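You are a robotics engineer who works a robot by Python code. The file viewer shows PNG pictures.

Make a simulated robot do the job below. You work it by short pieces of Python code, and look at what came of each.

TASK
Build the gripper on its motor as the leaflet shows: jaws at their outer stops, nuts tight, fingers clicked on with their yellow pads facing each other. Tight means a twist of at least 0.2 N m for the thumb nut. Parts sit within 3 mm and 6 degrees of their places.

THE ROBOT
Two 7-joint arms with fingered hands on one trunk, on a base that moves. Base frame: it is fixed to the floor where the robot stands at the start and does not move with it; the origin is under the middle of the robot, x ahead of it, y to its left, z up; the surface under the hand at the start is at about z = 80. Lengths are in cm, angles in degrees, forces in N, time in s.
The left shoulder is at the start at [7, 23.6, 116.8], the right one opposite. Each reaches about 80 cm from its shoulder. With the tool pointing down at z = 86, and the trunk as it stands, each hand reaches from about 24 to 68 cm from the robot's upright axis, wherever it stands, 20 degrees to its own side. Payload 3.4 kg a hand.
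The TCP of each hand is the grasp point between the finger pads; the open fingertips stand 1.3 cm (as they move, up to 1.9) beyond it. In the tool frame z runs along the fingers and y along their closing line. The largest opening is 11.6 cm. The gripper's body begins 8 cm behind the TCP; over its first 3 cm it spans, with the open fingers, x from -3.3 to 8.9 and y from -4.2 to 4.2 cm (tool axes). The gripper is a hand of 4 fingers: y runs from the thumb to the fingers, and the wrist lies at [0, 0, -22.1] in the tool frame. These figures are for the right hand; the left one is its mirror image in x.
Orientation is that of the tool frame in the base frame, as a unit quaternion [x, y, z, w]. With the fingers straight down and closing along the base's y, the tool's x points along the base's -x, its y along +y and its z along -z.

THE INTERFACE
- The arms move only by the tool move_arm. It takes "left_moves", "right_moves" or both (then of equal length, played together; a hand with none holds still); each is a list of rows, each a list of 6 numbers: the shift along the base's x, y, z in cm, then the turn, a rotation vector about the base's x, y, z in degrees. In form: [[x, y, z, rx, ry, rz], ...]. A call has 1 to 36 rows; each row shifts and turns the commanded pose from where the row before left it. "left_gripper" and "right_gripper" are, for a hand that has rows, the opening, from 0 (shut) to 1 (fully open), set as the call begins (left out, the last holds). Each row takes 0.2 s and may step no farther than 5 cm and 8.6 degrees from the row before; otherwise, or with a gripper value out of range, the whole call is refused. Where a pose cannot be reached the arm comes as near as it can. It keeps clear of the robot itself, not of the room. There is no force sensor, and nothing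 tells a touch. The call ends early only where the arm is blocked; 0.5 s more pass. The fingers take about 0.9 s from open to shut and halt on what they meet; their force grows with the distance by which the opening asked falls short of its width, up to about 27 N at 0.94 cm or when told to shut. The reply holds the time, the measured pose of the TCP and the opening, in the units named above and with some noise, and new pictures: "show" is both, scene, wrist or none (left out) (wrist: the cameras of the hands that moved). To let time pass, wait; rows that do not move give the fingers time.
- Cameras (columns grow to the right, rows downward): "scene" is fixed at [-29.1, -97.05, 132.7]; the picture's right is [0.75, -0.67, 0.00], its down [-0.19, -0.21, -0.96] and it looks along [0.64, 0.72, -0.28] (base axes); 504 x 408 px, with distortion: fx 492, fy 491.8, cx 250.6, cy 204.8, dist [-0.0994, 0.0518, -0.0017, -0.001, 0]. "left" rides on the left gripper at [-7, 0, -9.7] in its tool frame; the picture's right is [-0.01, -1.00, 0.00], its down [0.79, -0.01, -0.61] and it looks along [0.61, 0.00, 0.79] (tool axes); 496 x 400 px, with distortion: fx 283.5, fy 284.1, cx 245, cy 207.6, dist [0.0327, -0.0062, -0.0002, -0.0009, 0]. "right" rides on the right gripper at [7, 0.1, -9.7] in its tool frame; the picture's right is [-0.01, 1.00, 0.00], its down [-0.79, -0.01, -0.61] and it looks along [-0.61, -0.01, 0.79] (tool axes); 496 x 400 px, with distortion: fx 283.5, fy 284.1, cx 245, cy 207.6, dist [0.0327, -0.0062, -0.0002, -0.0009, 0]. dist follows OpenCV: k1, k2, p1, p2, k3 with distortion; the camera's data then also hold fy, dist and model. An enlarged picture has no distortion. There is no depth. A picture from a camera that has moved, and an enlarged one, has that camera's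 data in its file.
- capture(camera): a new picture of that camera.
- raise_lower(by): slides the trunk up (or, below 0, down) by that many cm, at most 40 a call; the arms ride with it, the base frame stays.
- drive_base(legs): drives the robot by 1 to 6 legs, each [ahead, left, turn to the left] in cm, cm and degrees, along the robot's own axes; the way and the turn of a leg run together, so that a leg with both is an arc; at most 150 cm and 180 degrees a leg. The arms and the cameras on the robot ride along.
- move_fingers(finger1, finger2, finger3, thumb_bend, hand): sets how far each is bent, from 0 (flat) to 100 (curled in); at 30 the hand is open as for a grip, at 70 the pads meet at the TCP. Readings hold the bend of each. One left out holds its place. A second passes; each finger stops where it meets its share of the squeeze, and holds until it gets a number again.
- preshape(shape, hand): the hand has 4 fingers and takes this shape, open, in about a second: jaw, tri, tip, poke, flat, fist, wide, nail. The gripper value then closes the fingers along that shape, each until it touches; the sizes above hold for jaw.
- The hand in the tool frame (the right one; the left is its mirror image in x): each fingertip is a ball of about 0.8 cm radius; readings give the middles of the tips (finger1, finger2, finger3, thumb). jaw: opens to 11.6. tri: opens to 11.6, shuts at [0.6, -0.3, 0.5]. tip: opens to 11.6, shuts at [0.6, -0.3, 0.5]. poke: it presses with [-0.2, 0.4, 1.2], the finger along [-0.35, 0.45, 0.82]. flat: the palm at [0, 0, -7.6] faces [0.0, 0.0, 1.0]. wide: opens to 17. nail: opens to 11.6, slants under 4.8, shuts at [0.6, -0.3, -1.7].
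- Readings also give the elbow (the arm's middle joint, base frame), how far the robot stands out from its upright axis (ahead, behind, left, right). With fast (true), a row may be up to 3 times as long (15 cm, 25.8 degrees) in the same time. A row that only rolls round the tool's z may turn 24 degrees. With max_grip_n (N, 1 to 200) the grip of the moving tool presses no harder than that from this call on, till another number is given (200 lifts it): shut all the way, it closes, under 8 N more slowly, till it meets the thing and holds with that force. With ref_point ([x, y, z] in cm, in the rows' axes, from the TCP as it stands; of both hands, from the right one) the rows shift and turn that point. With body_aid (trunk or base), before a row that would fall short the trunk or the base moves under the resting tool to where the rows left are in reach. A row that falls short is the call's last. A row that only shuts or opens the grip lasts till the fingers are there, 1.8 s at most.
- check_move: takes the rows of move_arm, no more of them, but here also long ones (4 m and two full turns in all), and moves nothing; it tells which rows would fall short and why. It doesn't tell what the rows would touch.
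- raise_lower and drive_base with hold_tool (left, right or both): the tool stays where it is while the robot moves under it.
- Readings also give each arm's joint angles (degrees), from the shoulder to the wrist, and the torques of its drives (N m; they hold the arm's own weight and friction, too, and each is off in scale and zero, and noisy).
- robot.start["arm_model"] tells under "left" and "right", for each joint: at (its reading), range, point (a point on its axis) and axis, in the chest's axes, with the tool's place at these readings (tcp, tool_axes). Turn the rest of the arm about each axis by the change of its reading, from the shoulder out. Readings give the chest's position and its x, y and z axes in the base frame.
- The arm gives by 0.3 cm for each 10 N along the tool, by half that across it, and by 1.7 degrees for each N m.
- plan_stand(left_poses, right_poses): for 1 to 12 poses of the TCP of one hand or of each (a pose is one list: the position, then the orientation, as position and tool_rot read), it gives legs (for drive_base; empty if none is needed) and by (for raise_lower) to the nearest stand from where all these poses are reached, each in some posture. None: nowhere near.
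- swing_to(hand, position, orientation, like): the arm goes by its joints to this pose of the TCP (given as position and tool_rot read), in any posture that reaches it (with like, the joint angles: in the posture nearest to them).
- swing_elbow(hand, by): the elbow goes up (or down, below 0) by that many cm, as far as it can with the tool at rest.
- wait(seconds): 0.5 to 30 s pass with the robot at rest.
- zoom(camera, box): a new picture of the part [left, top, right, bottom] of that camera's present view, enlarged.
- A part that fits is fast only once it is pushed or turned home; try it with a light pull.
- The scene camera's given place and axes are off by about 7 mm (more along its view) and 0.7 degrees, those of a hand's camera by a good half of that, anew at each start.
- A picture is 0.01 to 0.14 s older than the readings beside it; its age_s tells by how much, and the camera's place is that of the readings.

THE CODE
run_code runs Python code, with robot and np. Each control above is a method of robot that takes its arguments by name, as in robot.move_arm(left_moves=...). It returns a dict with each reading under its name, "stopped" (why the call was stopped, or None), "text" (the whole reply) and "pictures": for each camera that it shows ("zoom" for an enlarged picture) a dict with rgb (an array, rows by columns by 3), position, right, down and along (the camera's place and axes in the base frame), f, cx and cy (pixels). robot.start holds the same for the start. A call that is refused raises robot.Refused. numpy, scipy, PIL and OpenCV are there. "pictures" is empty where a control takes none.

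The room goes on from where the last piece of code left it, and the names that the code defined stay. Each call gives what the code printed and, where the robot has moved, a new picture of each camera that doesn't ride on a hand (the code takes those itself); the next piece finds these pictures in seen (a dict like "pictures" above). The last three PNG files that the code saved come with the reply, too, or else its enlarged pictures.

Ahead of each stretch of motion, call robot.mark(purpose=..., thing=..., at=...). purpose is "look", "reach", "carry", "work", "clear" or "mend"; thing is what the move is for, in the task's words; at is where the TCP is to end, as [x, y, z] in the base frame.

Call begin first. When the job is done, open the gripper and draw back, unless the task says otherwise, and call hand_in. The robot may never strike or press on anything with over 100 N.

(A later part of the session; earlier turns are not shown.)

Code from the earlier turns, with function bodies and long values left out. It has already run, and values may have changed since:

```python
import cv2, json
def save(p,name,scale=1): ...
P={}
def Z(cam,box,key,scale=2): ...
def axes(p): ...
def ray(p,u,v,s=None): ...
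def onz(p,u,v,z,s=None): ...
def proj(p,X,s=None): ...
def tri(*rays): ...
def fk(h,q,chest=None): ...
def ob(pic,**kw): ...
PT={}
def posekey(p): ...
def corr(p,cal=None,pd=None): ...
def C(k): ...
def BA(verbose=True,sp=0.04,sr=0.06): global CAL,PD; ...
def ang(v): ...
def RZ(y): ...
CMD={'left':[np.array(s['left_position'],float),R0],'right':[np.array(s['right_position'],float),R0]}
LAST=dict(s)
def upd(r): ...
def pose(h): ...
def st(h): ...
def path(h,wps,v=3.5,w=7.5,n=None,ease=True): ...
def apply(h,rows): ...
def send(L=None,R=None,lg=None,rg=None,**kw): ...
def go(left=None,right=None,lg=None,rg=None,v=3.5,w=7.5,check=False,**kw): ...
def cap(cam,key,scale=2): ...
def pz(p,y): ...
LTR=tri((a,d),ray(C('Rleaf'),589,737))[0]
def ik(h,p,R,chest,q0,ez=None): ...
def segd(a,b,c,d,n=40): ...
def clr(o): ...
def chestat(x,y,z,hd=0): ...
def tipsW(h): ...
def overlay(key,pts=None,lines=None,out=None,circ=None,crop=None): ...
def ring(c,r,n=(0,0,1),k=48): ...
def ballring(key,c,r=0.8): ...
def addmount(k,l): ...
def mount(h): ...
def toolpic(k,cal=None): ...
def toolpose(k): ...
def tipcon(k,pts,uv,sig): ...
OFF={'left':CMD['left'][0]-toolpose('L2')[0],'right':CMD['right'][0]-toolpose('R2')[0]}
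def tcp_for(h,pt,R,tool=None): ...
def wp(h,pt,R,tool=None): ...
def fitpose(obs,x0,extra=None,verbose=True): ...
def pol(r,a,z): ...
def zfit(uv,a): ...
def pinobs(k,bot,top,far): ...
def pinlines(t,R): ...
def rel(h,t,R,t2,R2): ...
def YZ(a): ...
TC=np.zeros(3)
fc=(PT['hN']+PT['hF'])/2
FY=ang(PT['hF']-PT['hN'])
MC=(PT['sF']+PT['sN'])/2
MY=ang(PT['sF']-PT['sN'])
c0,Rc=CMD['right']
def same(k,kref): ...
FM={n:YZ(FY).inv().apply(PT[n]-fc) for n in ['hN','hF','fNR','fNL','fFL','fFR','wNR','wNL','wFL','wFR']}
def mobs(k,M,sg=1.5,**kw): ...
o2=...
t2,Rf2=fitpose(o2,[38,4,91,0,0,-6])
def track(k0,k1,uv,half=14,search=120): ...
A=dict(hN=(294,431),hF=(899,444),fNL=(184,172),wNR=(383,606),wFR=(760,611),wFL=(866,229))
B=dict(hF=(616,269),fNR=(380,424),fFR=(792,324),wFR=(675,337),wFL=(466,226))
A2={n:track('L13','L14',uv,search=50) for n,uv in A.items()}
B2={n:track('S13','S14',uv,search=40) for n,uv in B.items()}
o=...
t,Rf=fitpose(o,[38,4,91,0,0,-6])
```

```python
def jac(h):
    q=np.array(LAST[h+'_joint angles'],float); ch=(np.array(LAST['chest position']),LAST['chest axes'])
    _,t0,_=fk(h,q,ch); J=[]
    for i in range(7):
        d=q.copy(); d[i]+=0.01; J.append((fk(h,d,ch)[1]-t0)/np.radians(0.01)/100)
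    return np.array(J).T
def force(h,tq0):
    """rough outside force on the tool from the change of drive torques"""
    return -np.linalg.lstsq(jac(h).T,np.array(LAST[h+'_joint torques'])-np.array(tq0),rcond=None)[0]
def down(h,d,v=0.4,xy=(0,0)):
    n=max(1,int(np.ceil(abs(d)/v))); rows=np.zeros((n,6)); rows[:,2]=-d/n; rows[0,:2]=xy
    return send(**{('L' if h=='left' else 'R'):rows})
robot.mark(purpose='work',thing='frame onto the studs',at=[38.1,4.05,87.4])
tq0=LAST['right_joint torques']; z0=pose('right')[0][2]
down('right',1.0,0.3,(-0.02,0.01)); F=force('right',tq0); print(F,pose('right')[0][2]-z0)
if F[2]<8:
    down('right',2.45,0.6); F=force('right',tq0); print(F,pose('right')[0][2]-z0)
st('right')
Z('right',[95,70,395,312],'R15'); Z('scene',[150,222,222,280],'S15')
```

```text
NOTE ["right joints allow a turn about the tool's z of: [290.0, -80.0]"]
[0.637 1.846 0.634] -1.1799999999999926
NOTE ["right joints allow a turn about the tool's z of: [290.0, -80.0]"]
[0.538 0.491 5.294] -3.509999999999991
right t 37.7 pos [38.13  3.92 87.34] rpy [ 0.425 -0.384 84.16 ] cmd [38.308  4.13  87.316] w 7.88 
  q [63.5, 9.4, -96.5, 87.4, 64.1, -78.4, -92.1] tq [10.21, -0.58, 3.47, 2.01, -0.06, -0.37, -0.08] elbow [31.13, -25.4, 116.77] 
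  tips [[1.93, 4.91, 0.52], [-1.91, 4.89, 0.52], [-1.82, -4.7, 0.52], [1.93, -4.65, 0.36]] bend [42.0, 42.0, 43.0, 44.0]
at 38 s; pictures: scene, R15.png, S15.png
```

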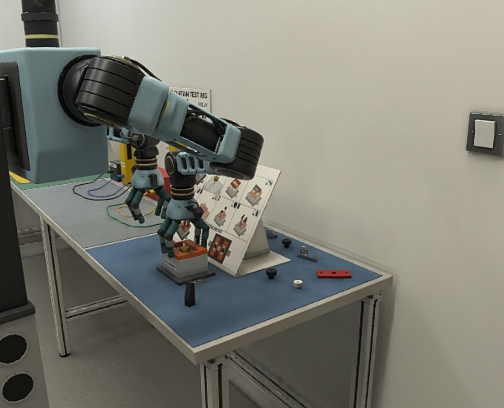

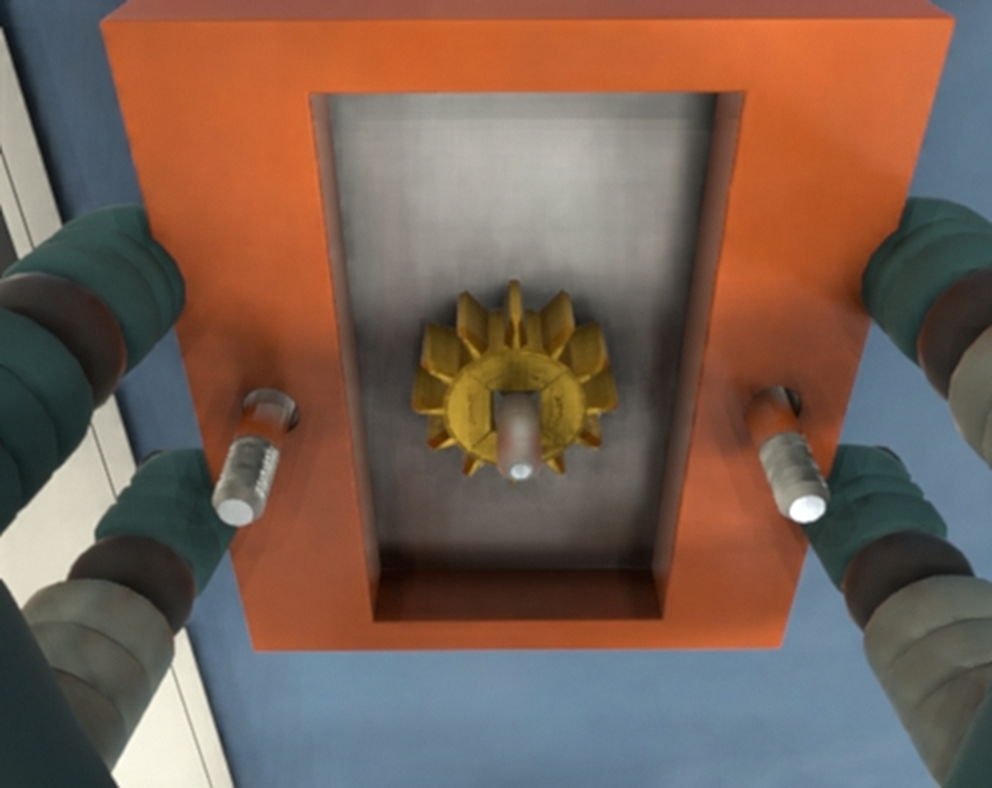

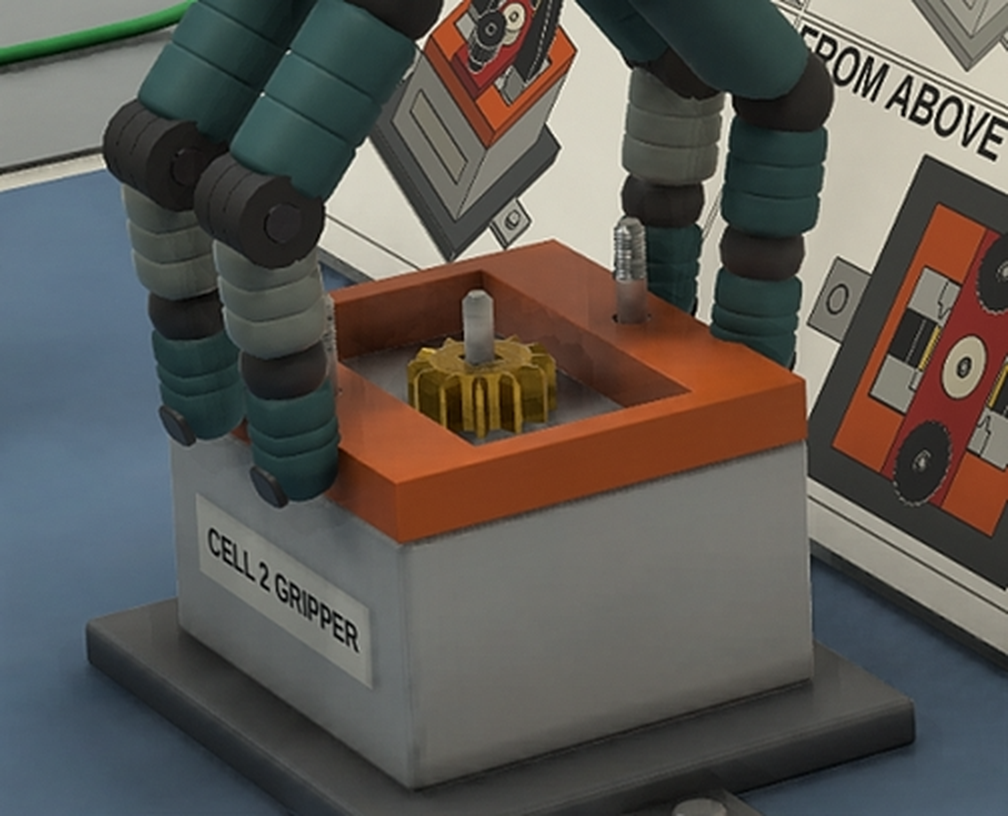

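```python
ob('Rrack',r1a=(89,351,2),r1b=(455,316,2),r1post=(420,483,4),r1c=(85,316,2),r1d=(444,281,2))
ob('Sback',r1a=(728,465,2),r1b=(500,401,2),r1post=(584,307,3),r1c=(729,505,2),r1d=(501,440,2))
BA(False,sp=.07,sr=.08)
for n in ['r1a','r1b','r1c','r1d','r1post','nut2']: print(n,PT[n])
print('rack1 yaw',ang(PT['r1b']-PT['r1a'])-90,np.linalg.norm(PT['r1b']-PT['r1a']))
r2=onz(C('Sback'),180,106,PT['r1post'][2]); print('rack2 post',r2, onz(C('Sback'),165,224,79.9),onz(C('Sback'),268,212,79.9))
for dx,dy,cz in [(21.5,2,129.2),(21.5,4,129.2),(22.5,4,129.2),(22.5,4,132),(22.5,4,126)]:
    print('stand',dx,dy,cz)
    for h,nm,p,y in [('left','rack2',[r2[0],r2[1]-1.9,83],84),('right','rack1',[70.2,-7.7,83],94),('right','nut2',[71.4,0.7,82.3],90),('right','nut2b',[71.4,-3.1,82.3],-90)]:
        q0=np.array(LAST[h+'_joint angles'],float); out=[]
        for ez in (116,119,122,125,128):
            q,o,e=ik(h,np.array(p,float),RZ(y),chestat(dx,dy,cz),q0,ez=ez); out.append('%.0f:%.1f'%(o[3][2],clr(o)))
        print('  ',h,nm,out,q.round(0))
```

```text
r1a [ 68.74  -15.137  81.048]
r1b [68.03  -8.582 80.93 ]
r1c [ 68.775 -15.151  80.023]
r1d [68.034 -8.618 79.924]
r1post [70.188 -9.279 82.985]
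nut2 [71.455 -1.133 82.263]
rack1 yaw 6.189068060415281 6.594200736449709
rack2 post [73.454  8.113 82.985] [72.696  7.88  79.9  ] [75.373  6.682 79.9  ]
stand 21.5 2 129.2
   left rack2 ['116:3.8', '119:5.2', '122:6.5', '124:7.4', '125:7.5'] [  86.   -7. -147.   51.  -50.   46.   38.]
   right rack1 ['116:6.9', '119:7.4', '122:7.8', '125:8.2', '128:8.4'] [  91.    5. -145.   72.  116.  -40. -131.]
   right nut2 ['116:4.2', '119:5.7', '122:6.7', '124:7.3', '125:7.3'] [  85.  -11. -147.   52.  128.  -45. -131.]
   right nut2b ['116:5.1', '119:6.2', '122:7.1', '125:7.9', '126:8.0'] [  88.   -5. -147.   60.  125.  -42.   49.]
stand 21.5 4 129.2
   left rack2 ['116:3.8', '119:5.2', '122:6.4', '124:7.2', '124:7.2'] [  84.  -10. -147.   47.  -49.   48.   38.]
   right rack1 ['116:6.7', '119:7.3', '122:7.7', '125:8.1', '128:8.4'] [  91.    9. -144.   74.  113.  -40. -131.]
   right nut2 ['116:4.2', '119:5.7', '122:6.8', '125:7.4', '125:7.5'] [  87.   -7. -147.   57.  127.  -43. -131.]
   right nut2b ['116:5.0', '119:6.1', '122:7.1', '125:7.9', '126:8.2'] [  89.   -1. -147.   63.  124.  -41.   49.]
stand 22.5 4 129.2
   left rack2 ['116:4.0', '119:5.5', '122:6.7', '124:7.6', '125:7.7'] [  86.   -9. -147.   52.  -50.   46.   41.]
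   right rack1 ['116:7.0', '119:7.5', '122:7.9', '125:8.3', '128:8.6'] [  91.   11. -142.   77.  108.  -40. -127.]
   right nut2 ['116:4.5', '119:6.1', '122:7.1', '125:7.8', '126:7.9'] [  88.   -7. -147.   60.  125.  -42. -128.]
   right nut2b ['116:5.5', '119:6.5', '122:7.4', '125:8.2', '127:8.5'] [  90.   -1. -147.   67.  122.  -40.   52.]
stand 22.5 4 132
   left rack2 ['116:3.7', '119:5.2', '122:6.4', '124:7.3', '125:7.5'] [  79.  -11. -147.   43.  -51.   47.   38.]
   right rack1 ['116:6.5', '119:7.1', '122:7.7', '125:8.2', '128:8.5'] [  85.   11. -140.   71.  105.  -41. -128.]
   right nut2 ['116:4.0', '119:5.6', '122:6.8', '125:7.6', '126:7.8'] [  82.   -8. -147.   53.  124.  -42. -130.]
   right nut2b ['116:4.7', '119:6.0', '122:7.1', '125:8.0', '127:8.4'] [  84.   -2. -147.   60.  121.  -39.   50.]
stand 22.5 4 126
   left rack2 ['116:4.3', '119:5.7', '122:6.9', '124:7.7', '125:7.8'] [  93.   -8. -147.   59.  -49.   46.   42.]
   right rack1 ['116:7.4', '119:7.8', '122:8.1', '125:8.4', '128:8.6'] [  98.   11. -145.   82.  113.  -40. -128.]
   right nut2 ['116:5.1', '119:6.4', '122:7.4', '125:7.9', '126:8.0'] [  94.   -6. -147.   67.  127.  -42. -127.]
   right nut2b ['116:6.1', '119:6.9', '122:7.6', '125:8.3', '127:8.5'] [  96.    0. -147.   73.  123.  -40.   53.]
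at 38 s; pictures: none, as the robot has not moved
```

```python
robot.mark(purpose='clear',thing='frame',at=[47.5,-11,111.5])
c0,Rc=CMD['right']
rows=np.vstack([np.zeros((2,6)),path('right',[(c0+[0,0,5],Rc)],v=2.5,ease=False)])
send(R=rows,rg=0.88)
robot.mark(purpose='reach',thing='jaws (racks) behind the leaflet',at=[70.2,-7.4,111.5])
Lw=[wp('left',[41,19,103],RZ(80),TC),wp('left',[49.5,18,111.5],RZ(72),TC)]; Rw=[wp('right',[40,-3,103],RZ(90),TC),wp('right',[47.5,-11,111.5],RZ(96),TC)]
if 'every row is in reach' in go(Lw,Rw,check=True):
    go(Lw,Rw,lg=0.3,rg=0.3); st('left'); st('right'); print(LAST['stands out'])
Z('scene',[150,222,222,280],'S16')
```

```text
NOTE ["right joints allow a turn about the tool's z of: [290.0, -80.0]"]
10 rows: every row is in reach
left fingertips at the last pose, as now bent (base frame): [[47.1, 20.7, 110.9], [45.9, 17.1, 110.9], [52.2, 15.0, 110.9], [53.3, 18.7, 110.9]]
right fingertips at the last pose, as now bent (base frame): [[41.8, -13.5, 110.9], [41.4, -9.7, 110.9], [53.2, -8.5, 110.9], [53.6, -12.2, 110.9]]
NOTE ["left joints allow a turn about the tool's z of: [200.0, -140.0]", "right joints allow a turn about the tool's z of: [290.0, -40.0]"]
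left t 42.3 pos [ 49.59  18.   111.55] rpy [ 0.067  0.093 72.021] cmd [ 49.87   17.918 111.377] w 3.58 
  q [81.2, 42.0, -71.2, 96.7, -95.3, 103.4, 35.1] tq [12.19, 0.9, 5.7, 0.72, -0.23, -0.05, 0.18] elbow [28.95, 39.93, 126.72] 
  tips [[-1.93, 2.66, 0.51], [1.86, 2.5, 0.44], [1.92, -2.47, 0.5], [-1.9, -2.58, 0.44]] bend [58.0, 58.0, 58.0, 58.0]
right t 42.3 pos [ 47.63 -11.41 111.4 ] rpy [-0.085 -0.077 95.838] cmd [ 47.657 -10.751 111.495] w 3.61 
  q [85.4, 34.4, -76.9, 98.3, 87.5, -100.7, -122.7] tq [13.86, -0.03, 5.1, 0.6, -0.15, -0.06, -0.11] elbow [30.79, -37.17, 127.89] 
  tips [[1.88, 2.58, 0.48], [-1.96, 2.45, 0.45], [-1.9, -2.5, 0.38], [1.83, -2.58, 0.35]] bend [58.0, 58.0, 58.0, 57.0]
[56.2, 26.3, 47.2, 43.6]
at 42 s; pictures: scene, S16.png
```

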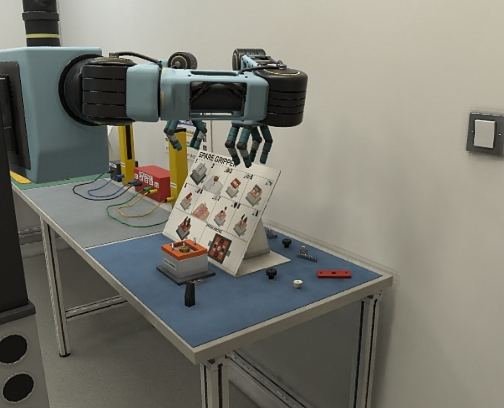

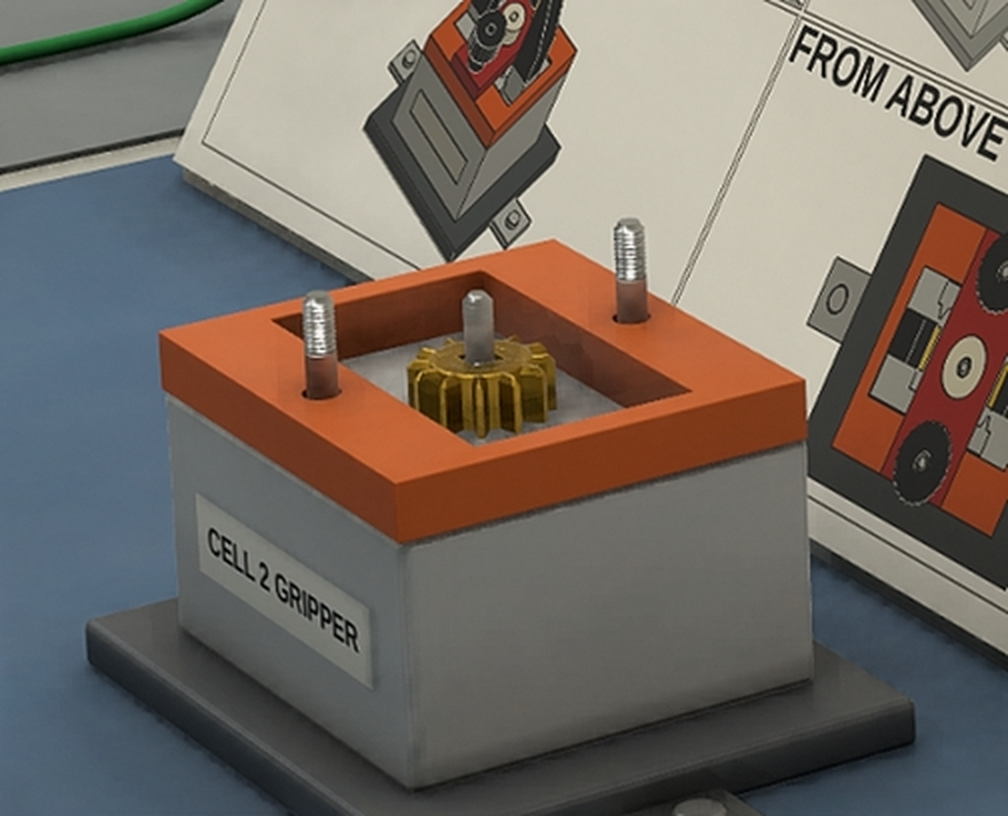

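```python
def drive(legs,**kw):
    b0=np.array(LAST['robot x, y, heading'],float); r=upd(robot.drive_base(legs=legs,**kw)); b1=np.array(LAST['robot x, y, heading'],float)
    dR=YZ(b1[2]-b0[2])
    for h in ('left','right'):
        if kw.get('hold_tool') in (h,'both'): continue
        p=CMD[h][0]-[b0[0],b0[1],0]; CMD[h]=[dR.apply(p)+[b1[0],b1[1],0],dR*CMD[h][1]]
    print(b0,b1,[l for l in r['text'].split('\n') if not l.startswith(('t:','left_','right_','trunk travel','robot x','chest'))]); return r
drive([[22.0,3.5,0]]); st('left'); st('right'); print(LAST['chest position'])
cap('left','L17'); cap('right','R17'); addmount('L17',LAST); addmount('R17',LAST)
```

```text
STOPPED: stopped in leg 1: the robot was blocked (the scanner: something stands in the base's way); the commanded pose is now the measured one
[ 0.05  0.01 -0.  ] [11.99  1.69  0.2 ] ['stands out: [56.2, 26.3, 47.2, 43.5]', "stopped in leg 1: the robot was blocked (the scanner: something stands in the base's way); the commanded pose is now the measured one"]
left t 48.0 pos [ 61.47  19.84 111.45] rpy [ 0.067  0.093 72.021] cmd [ 61.747  19.771 111.377] w 3.58 
  q [81.2, 42.0, -71.2, 96.7, -95.3, 103.4, 35.1] tq [11.8, 0.93, 5.38, 0.04, -0.15, 0.04, 0.21] elbow [40.91, 41.52, 126.85] 
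  tips [[-1.93, 2.66, 0.51], [1.86, 2.5, 0.44], [1.92, -2.47, 0.5], [-1.9, -2.58, 0.44]] bend [58.0, 58.0, 58.0, 58.0]
right t 48.0 pos [ 59.4   -9.41 111.43] rpy [-0.008 -0.162 95.838] cmd [ 59.634  -8.905 111.495] w 3.61 
  q [85.4, 34.3, -76.9, 98.1, 87.6, -100.8, -122.8] tq [13.48, 0.69, 5.28, 1.11, -0.04, -0.04, -0.11] elbow [43.17, -34.75, 128.18] 
  tips [[1.88, 2.58, 0.48], [-1.96, 2.45, 0.45], [-1.9, -2.5, 0.38], [1.83, -2.58, 0.35]] bend [58.0, 58.0, 58.0, 57.0]
[12.31, 1.83, 129.37]
at 48 s; pictures: scene, L17.png, R17.png
```

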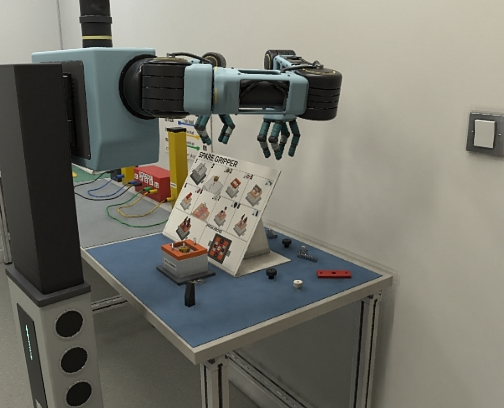

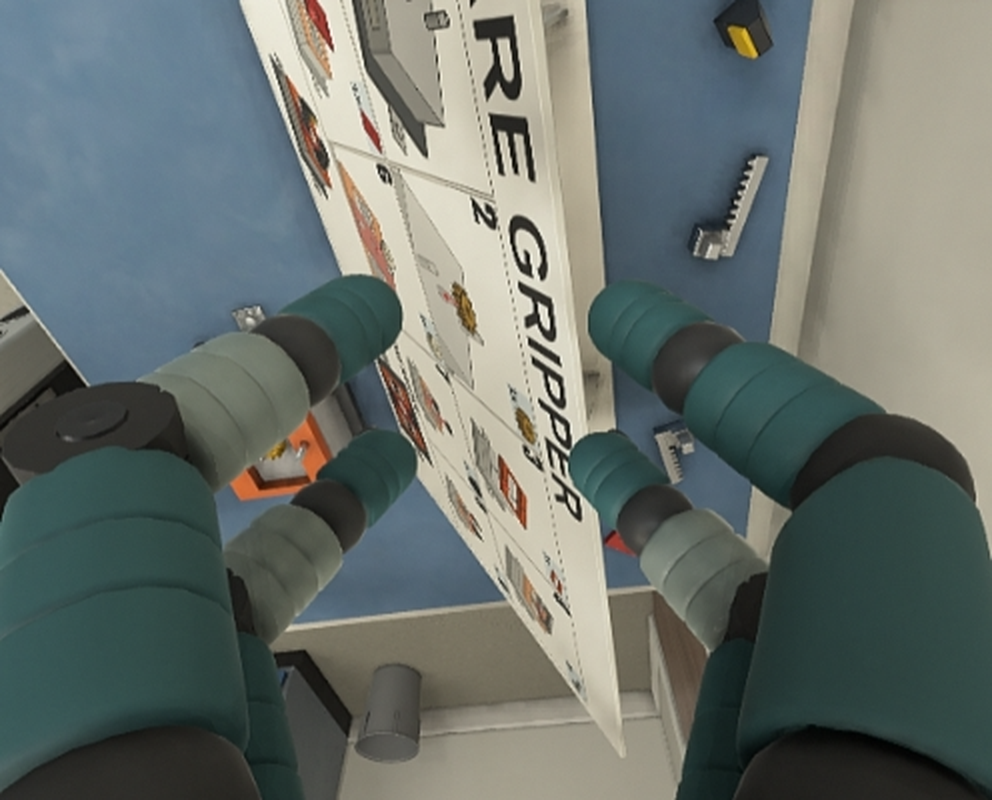

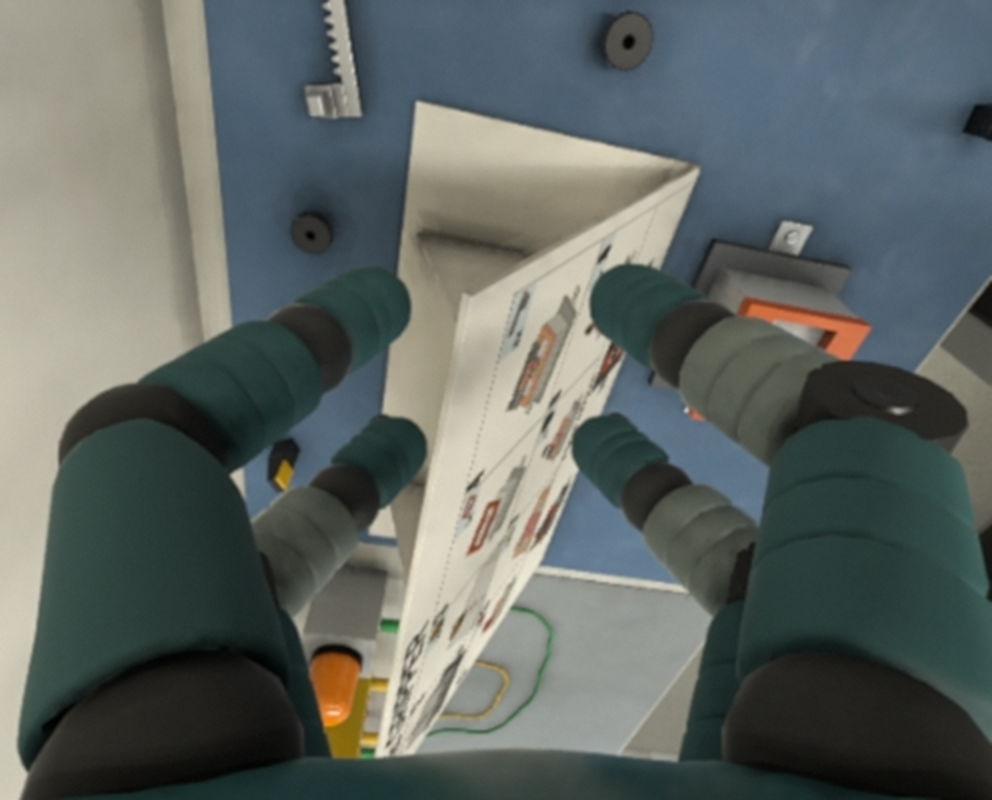

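```python
for h in ('left','right'): CMD[h]=[pose(h)[0].copy(),CMD[h][1]]
Z('left',[320,0,420,135],'L17a');Z('right',[130,0,250,130],'R17a');Z('scene',[170,330,266,408],'Sleg')
```

```text
at 48 s; pictures: L17a.png, R17a.png, Sleg.png
```

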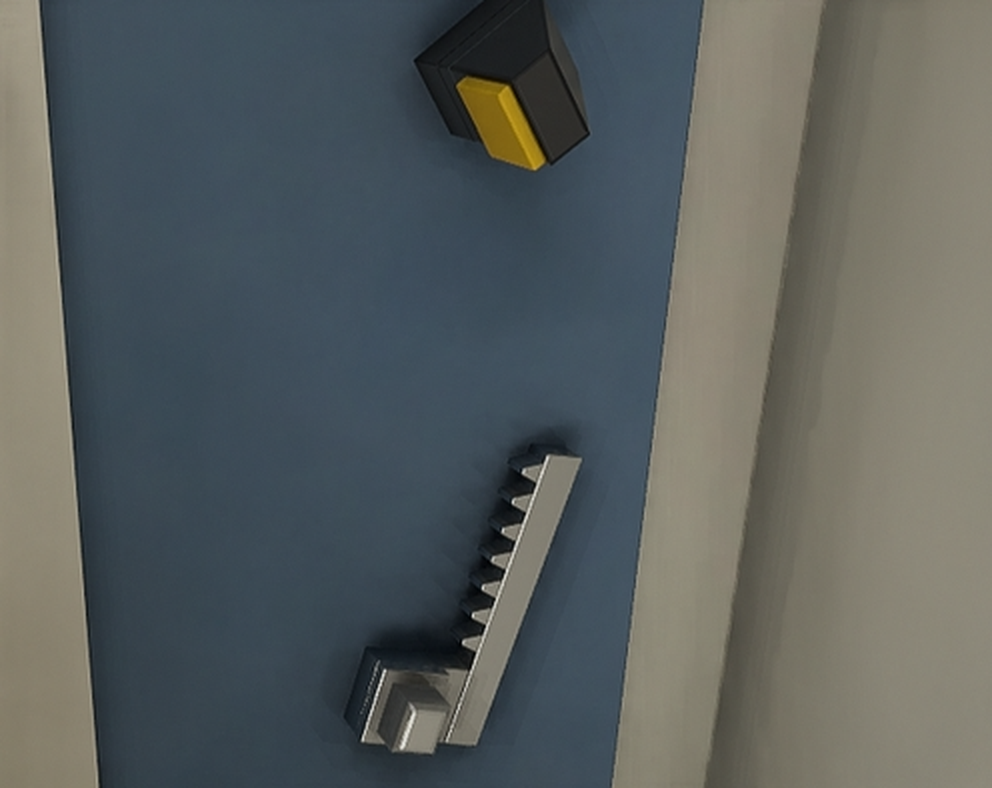

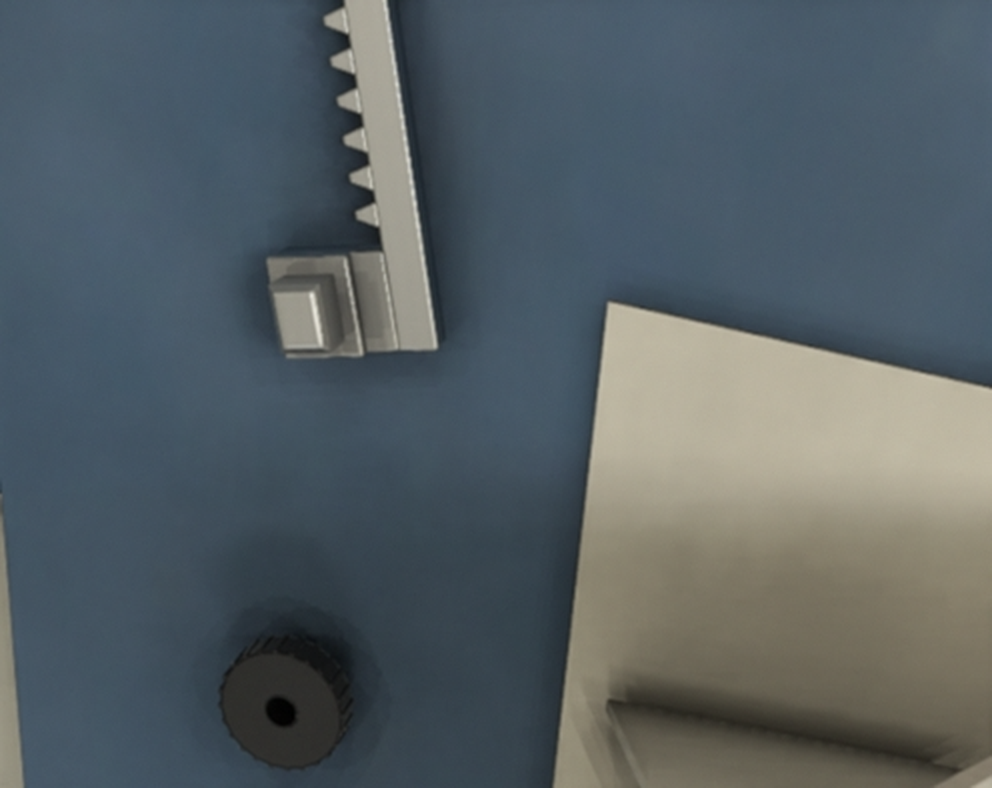

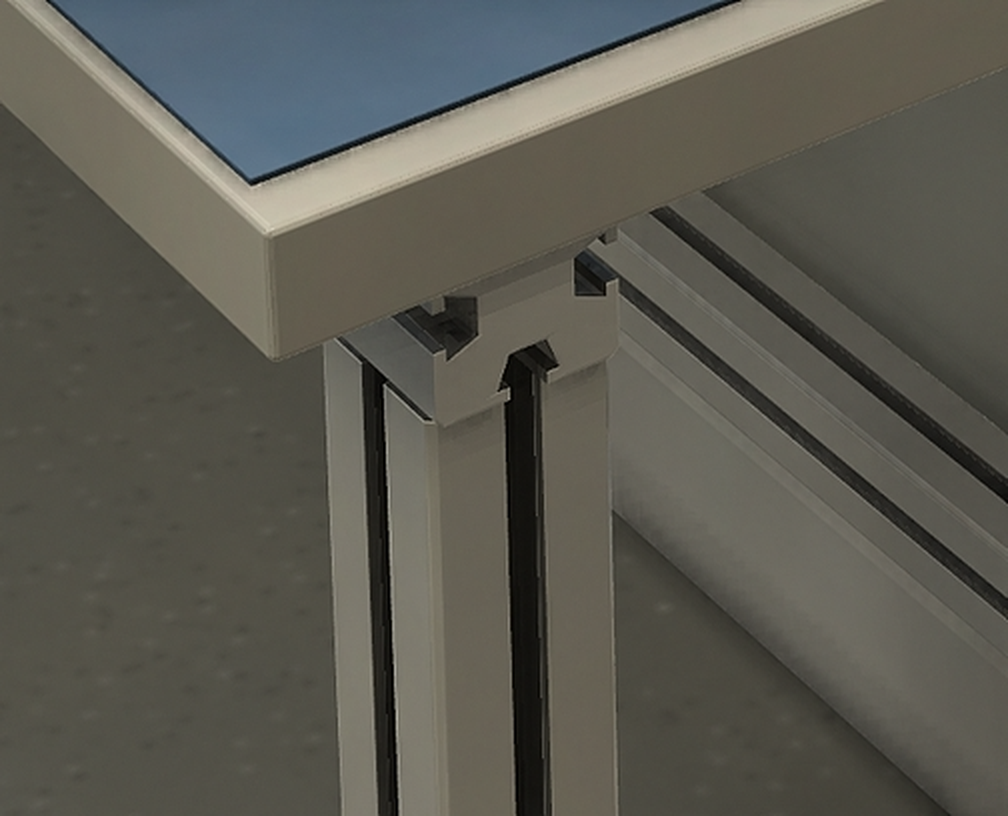

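```python
k=C('Sleg'); cn=onz(k,270,234,79.7); print('corner',cn)
o,d=ray(k,275,360); zb=o+d*np.linalg.norm((cn-o)[:2])/np.linalg.norm(d[:2]); print('under',zb)
for z in (zb[2]-4,zb[2]-4.5): print(z,[onz(k,*uv,z) for uv in [(436,425),(325,340),(618,356)]])
print('rack2 post',onz(C('L17a'),421,730,82.98),'tail',onz(C('L17a'),582,458,81.0),onz(C('L17a'),476,745,81.0))
print('fin2 top',onz(C('L17a'),552,105,85.8), tri(ray(C('L17a'),552,105),ray(C('R17'),278,474)))
print('wall',onz(C('L17a'),822,0,79.7),onz(C('L17a'),706,786,79.7))
print('nut2',onz(C('R17a'),281,711,82.26),PT['nut2'],'post',onz(C('R17a'),297,318,82.98),PT['r1post'],'foot',onz(C('R17a'),608,302,PT['foot'][2]),PT['foot'])
print('leaf top R',tri(ray(C('R17'),464,297),ray(C('L17'),624,757)),LTR)
for dx,dy,hd in [(22,7,0),(22.5,8,0),(23,8,-6),(23,10,-6),(23,10,0)]:
    print('stand',dx,dy,hd)
    for h,nm,p,y in [('left','rack2',[72.7,6.4,83],66),('right','rack2',[74.2,9.9,83],66),('left','fin2',[75,22,84],90),('right','rack1',[70.0,-7.4,83],96),('right','nut2',[71.4,0.7,82.3],90)]:
        q0=np.array(LAST[h+'_joint angles'],float); out=[]
        for ez in (119,122,125,128):
            q,o,e=ik(h,np.array(p,float),RZ(y),chestat(dx,dy,129.3,hd),q0,ez=ez); out.append('%.0f:%.1f'%(o[3][2],clr(o)))
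        print('  ',h,nm,out,q.round(0),round(e,1))
```

```text
corner [ 17.589 -28.629  79.7  ]
under [ 17.584 -28.625  76.932]
72.93187031907212 [array([ 22.029, -27.73 ,  72.932]), array([ 22.104, -23.851,  72.932]), array([ 26.246, -28.389,  72.932])]
72.43187031907212 [array([ 22.455, -27.15 ,  72.432]), array([ 22.531, -23.239,  72.432]), array([ 26.707, -27.814,  72.432])]
rack2 post [73.682  8.198 82.98 ] tail [77.996 12.547 81.   ] [75.471  6.458 81.   ]
fin2 top [75.805 20.373 85.8  ] (array([76.091, 20.108, 84.153]), [0.275, 0.275])
wall [83.061 19.537 79.7  ] [81.429  2.984 79.7  ]
nut2 [71.498 -1.17  82.26 ] [71.455 -1.133 82.263] post [70.293 -9.307 82.98 ] [70.188 -9.279 82.985] foot [64.581 -9.737 80.209] [64.537 -9.697 80.209]
leaf top R (array([ 60.542,  -9.337, 106.547]), [0.022, 0.022]) [ 59.316  -9.831 106.993]
stand 22 7 0
   left rack2 ['119:5.0', '122:6.1', '124:6.8', '124:6.8'] [  83.  -14. -147.   46.  -49.   48.   23.] 0.0
   right rack2 ['118:5.5', '120:6.0', '120:6.1', '120:6.2'] [  74.  -21. -147.   24.  134.  -57. -116.] 0.1
   left fin2 ['119:5.3', '122:6.6', '125:7.7', '127:8.5'] [  91.    9. -147.   63.  -54.   42.   37.] 0.0
   right rack1 ['119:6.8', '122:7.3', '125:7.8', '128:8.2'] [  91.   15. -142.   78.  107.  -40. -132.] 0.0
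   right nut2 ['119:5.8', '122:7.0', '125:7.7', '126:8.0'] [  89.   -2. -147.   63.  123.  -41. -129.] 0.0
stand 22.5 8 0
   left rack2 ['119:5.1', '122:6.2', '124:6.8', '124:6.8'] [  83.  -15. -147.   45.  -49.   49.   24.] 0.0
   right rack2 ['119:6.1', '121:7.1', '122:7.2', '122:7.3'] [  78.  -18. -147.   34.  133.  -53. -113.] 0.0
   left fin2 ['119:5.4', '122:6.7', '125:7.8', '128:8.6'] [  91.    8. -146.   64.  -56.   42.   40.] 0.0
   right rack1 ['119:6.8', '122:7.4', '125:7.8', '128:8.3'] [  91.   18. -141.   80.  104.  -41. -131.] 0.0
   right nut2 ['119:5.9', '122:7.1', '125:7.9', '127:8.2'] [  90.   -0. -147.   67.  121.  -40. -128.] 0.0
stand 23 8 -6
   left rack2 ['119:5.9', '122:7.1', '125:8.0', '126:8.3'] [  89.   -6. -147.   60.  -54.   43.   33.] 0.0
   right rack2 ['118:4.5', '118:4.5', '118:4.6', '118:4.6'] [  62.  -23. -100.   17.   81.  -65. -118.] 0.4
   left fin2 ['119:5.7', '122:7.1', '125:8.2', '128:9.1'] [  91.   23. -140.   75.  -72.   43.   50.] 0.0
   right rack1 ['119:6.4', '122:6.9', '125:7.4', '128:7.9'] [  91.    7. -144.   73.  113.  -40. -137.] 0.0
   right nut2 ['119:5.3', '122:6.5', '125:7.2', '126:7.4'] [  87.   -9. -147.   58.  126.  -43. -134.] 0.0
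stand 23 10 -6
   left rack2 ['119:5.9', '122:7.0', '125:7.8', '126:8.0'] [  87.  -10. -147.   55.  -52.   45.   32.] 0.0
   right rack2 ['118:5.0', '119:5.4', '119:5.5', '120:5.7'] [  72.  -23. -142.   23.  127.  -58. -119.] 0.1
   left fin2 ['119:5.9', '122:7.2', '125:8.3', '128:9.2'] [  91.   19. -141.   74.  -70.   43.   51.] 0.0
   right rack1 ['119:6.1', '122:6.7', '125:7.3', '128:7.8'] [  91.   11. -143.   75.  111.  -40. -139.] 0.0
   right nut2 ['119:5.2', '122:6.4', '125:7.2', '126:7.5'] [  88.   -6. -147.   61.  125.  -42. -134.] 0.0
stand 23 10 0
   left rack2 ['119:5.1', '122:6.1', '123:6.5', '123:6.6'] [  81.  -18. -147.   41.  -49.   50.   25.] 0.0
   right rack2 ['119:6.6', '122:7.8', '124:8.3', '124:8.3'] [  83.  -13. -147.   44.  131.  -49. -110.] 0.0
   left fin2 ['119:5.6', '122:6.8', '125:7.9', '128:8.7'] [  91.    6. -146.   64.  -56.   42.   42.] 0.0
   right rack1 ['119:6.7', '122:7.2', '125:7.8', '128:8.3'] [  91.   22. -140.   83.  101.  -41. -131.] 0.0
   right nut2 ['119:5.9', '122:7.1', '125:8.0', '127:8.4'] [  91.    3. -147.   71.  118.  -38. -127.] 0.0
at 48 s; pictures: none, as the robot has not moved
```

```python
LTR=np.array([60.8,-9.35,106.55]); LTL=np.array([65.2,32,106.55])
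robot.mark(purpose='reach',thing='jaws (racks) behind the leaflet',at=[70.0,-6.4,111.5])
drive([[2.0,4.8,-2.0],[9.5,1.9,-2.2]]); st('left'); st('right'); print(LAST['chest position'])
cap('left','L18'); cap('right','R18'); addmount('L18',LAST); addmount('R18',LAST)
```

```text
[11.99  1.69  0.2 ] [23.73  8.35 -4.  ] ['stands out: [56.1, 26.3, 47.2, 43.6]']
left t 50.5 pos [ 74.18  22.43 111.47] rpy [-0.064 -0.095 68.079] cmd [ 74.406  22.827 111.45 ] w 3.58 
  q [81.2, 42.1, -71.2, 96.8, -95.3, 103.4, 35.1] tq [11.91, 0.14, 5.42, 0.14, -0.26, -0.02, 0.1] elbow [55.41, 46.0, 126.95] 
  tips [[-1.93, 2.66, 0.51], [1.86, 2.5, 0.44], [1.92, -2.47, 0.5], [-1.9, -2.58, 0.44]] bend [58.0, 58.0, 58.0, 58.0]
right t 50.5 pos [ 70.18  -6.62 111.55] rpy [-0.165 -0.16  91.783] cmd [ 70.2    -6.192 111.43 ] w 3.61 
  q [85.4, 34.3, -76.9, 98.2, 87.6, -100.8, -122.7] tq [12.9, 0.02, 4.94, 0.69, -0.11, 0.06, -0.17] elbow [52.28, -30.8, 128.06] 
  tips [[1.88, 2.58, 0.48], [-1.96, 2.45, 0.45], [-1.9, -2.5, 0.38], [1.83, -2.58, 0.35]] bend [58.0, 58.0, 58.0, 57.0]
[23.87, 7.93, 129.31]
at 50 s; pictures: scene, L18.png, R18.png
```

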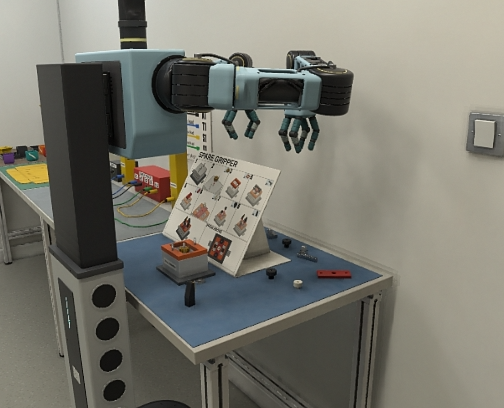

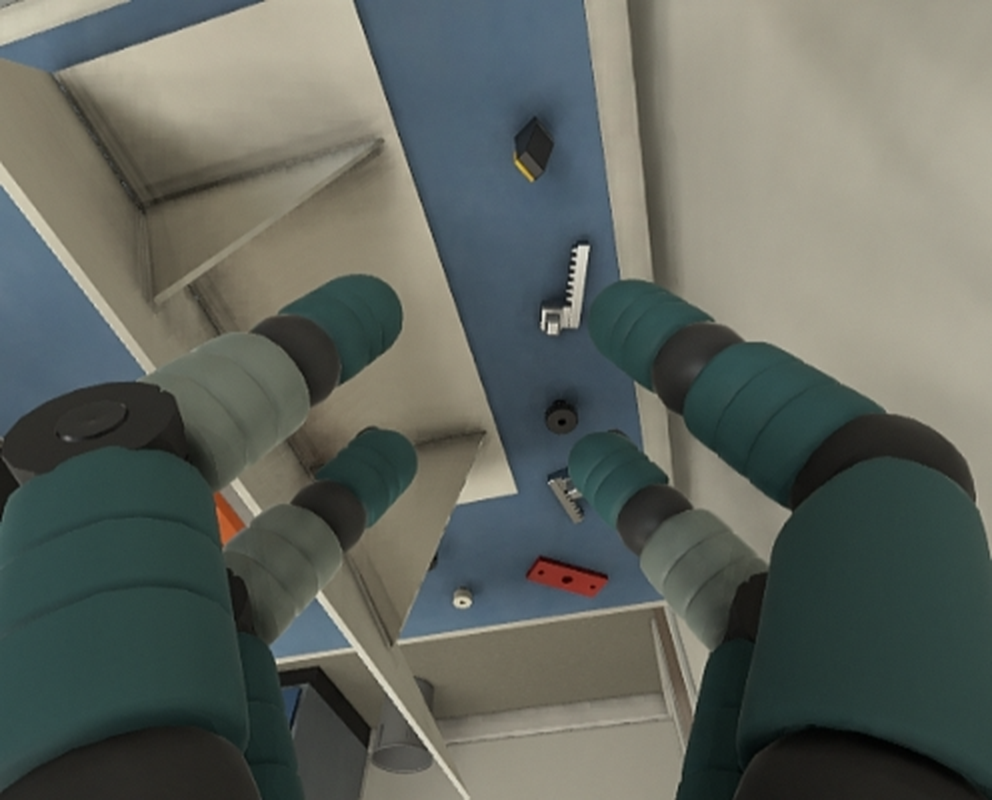

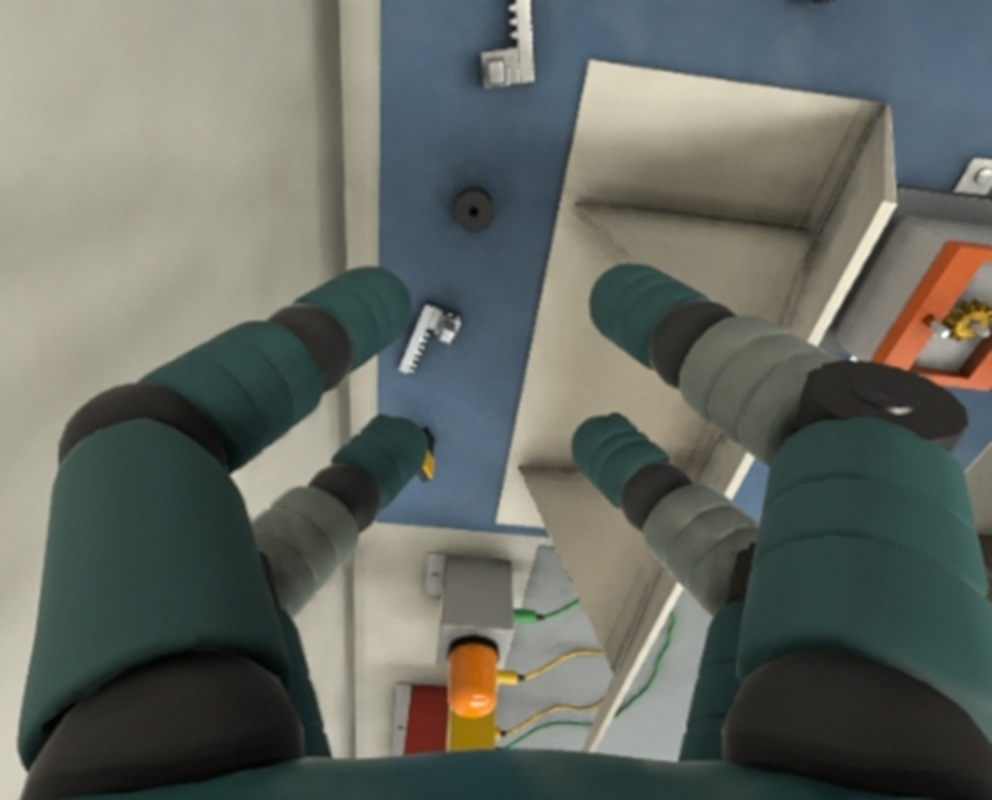

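```python
def arm(h):
    o,t,_=fk(h,LAST[h+'_joint angles'],(np.array(LAST['chest position']),LAST['chest axes'])); o=o+(pose(h)[0]-t)*np.linspace(0,1,7)[:,None]
    print(h,'leaflet clearance',round(clr(o),1),'elbow',o[3].round(1),'wrist',o[5].round(1)); return clr(o)
Z('left',[235,45,325,180],'L18a')
for h,k in (('left','L18'),('right','R18')): OFF[h]=CMD[h][0]-(toolpose(k)[0]+pose(h)[0])/2
print(OFF)
r1=PT['r1post']; 
Rw=[wp('right',[r1[0],r1[1],89],RZ(96))]; Lw=[wp('left',[73.7,15,98],RZ(66))]
robot.mark(purpose='reach',thing='jaws (racks)',at=tcp_for('right',[r1[0],r1[1],82.5],RZ(96)).tolist())
if 'every row is in reach' in go(Lw,Rw,check=True):
    go(Lw,Rw,v=3); st('left'); st('right'); arm('left'); arm('right')
    Z('right',[170,0,330,160],'R19');addmount('R19',LAST); Z('left',[190,40,330,200],'L19');addmount('L19',LAST)
```

```text
{'left': array([ 0.223,  0.399, -0.095]), 'right': array([ 0.007,  0.509, -0.146])}
8 rows: every row is in reach
left fingertips at the last pose, as now bent (base frame): [[71.5, 16.1, 97.9], [70.0, 12.6, 98.0], [74.6, 10.6, 97.9], [76.1, 14.1, 98.0]]
right fingertips at the last pose, as now bent (base frame): [[67.7, -9.4, 88.9], [67.4, -5.6, 89.0], [72.3, -5.1, 89.0], [72.8, -8.9, 89.0]]
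NOTE ["left joints allow a turn about the tool's z of: [210.0, -150.0]", "right joints allow a turn about the tool's z of: [340.0, -40.0]"]
left t 53.6 pos [73.   13.24 98.22] rpy [-0.255  0.029 66.235] cmd [73.15  13.664 98.405] w 3.58 
  q [70.5, 28.2, -80.3, 90.2, -107.3, 89.9, 40.9] tq [12.29, 1.16, 5.42, 1.01, -0.17, 0.06, 0.14] elbow [57.04, 39.71, 121.33] 
  tips [[-1.93, 2.66, 0.51], [1.86, 2.5, 0.44], [1.92, -2.47, 0.5], [-1.9, -2.58, 0.44]] bend [58.0, 58.0, 58.0, 58.0]
right t 53.6 pos [70.1  -7.02 89.26] rpy [ 0.069 -0.247 95.591] cmd [69.996 -6.881 89.354] w 3.61 
  q [65.7, 31.9, -89.4, 88.5, 69.3, -77.2, -130.7] tq [12.85, 0.43, 4.82, 2.46, -0.1, -0.06, -0.1] elbow [50.74, -29.64, 119.08] 
  tips [[1.88, 2.58, 0.48], [-1.96, 2.45, 0.45], [-1.9, -2.5, 0.38], [1.83, -2.58, 0.35]] bend [58.0, 58.0, 58.0, 57.0]
left leaflet clearance 14.2 elbow [ 57.2  39.7 121.2] wrist [ 72.8  13.4 120.4]
right leaflet clearance 8.6 elbow [ 50.7 -29.6 119.1] wrist [ 70.   -7.1 111.4]
at 54 s; pictures: scene, L18a.png, R19.png, L19.png
```

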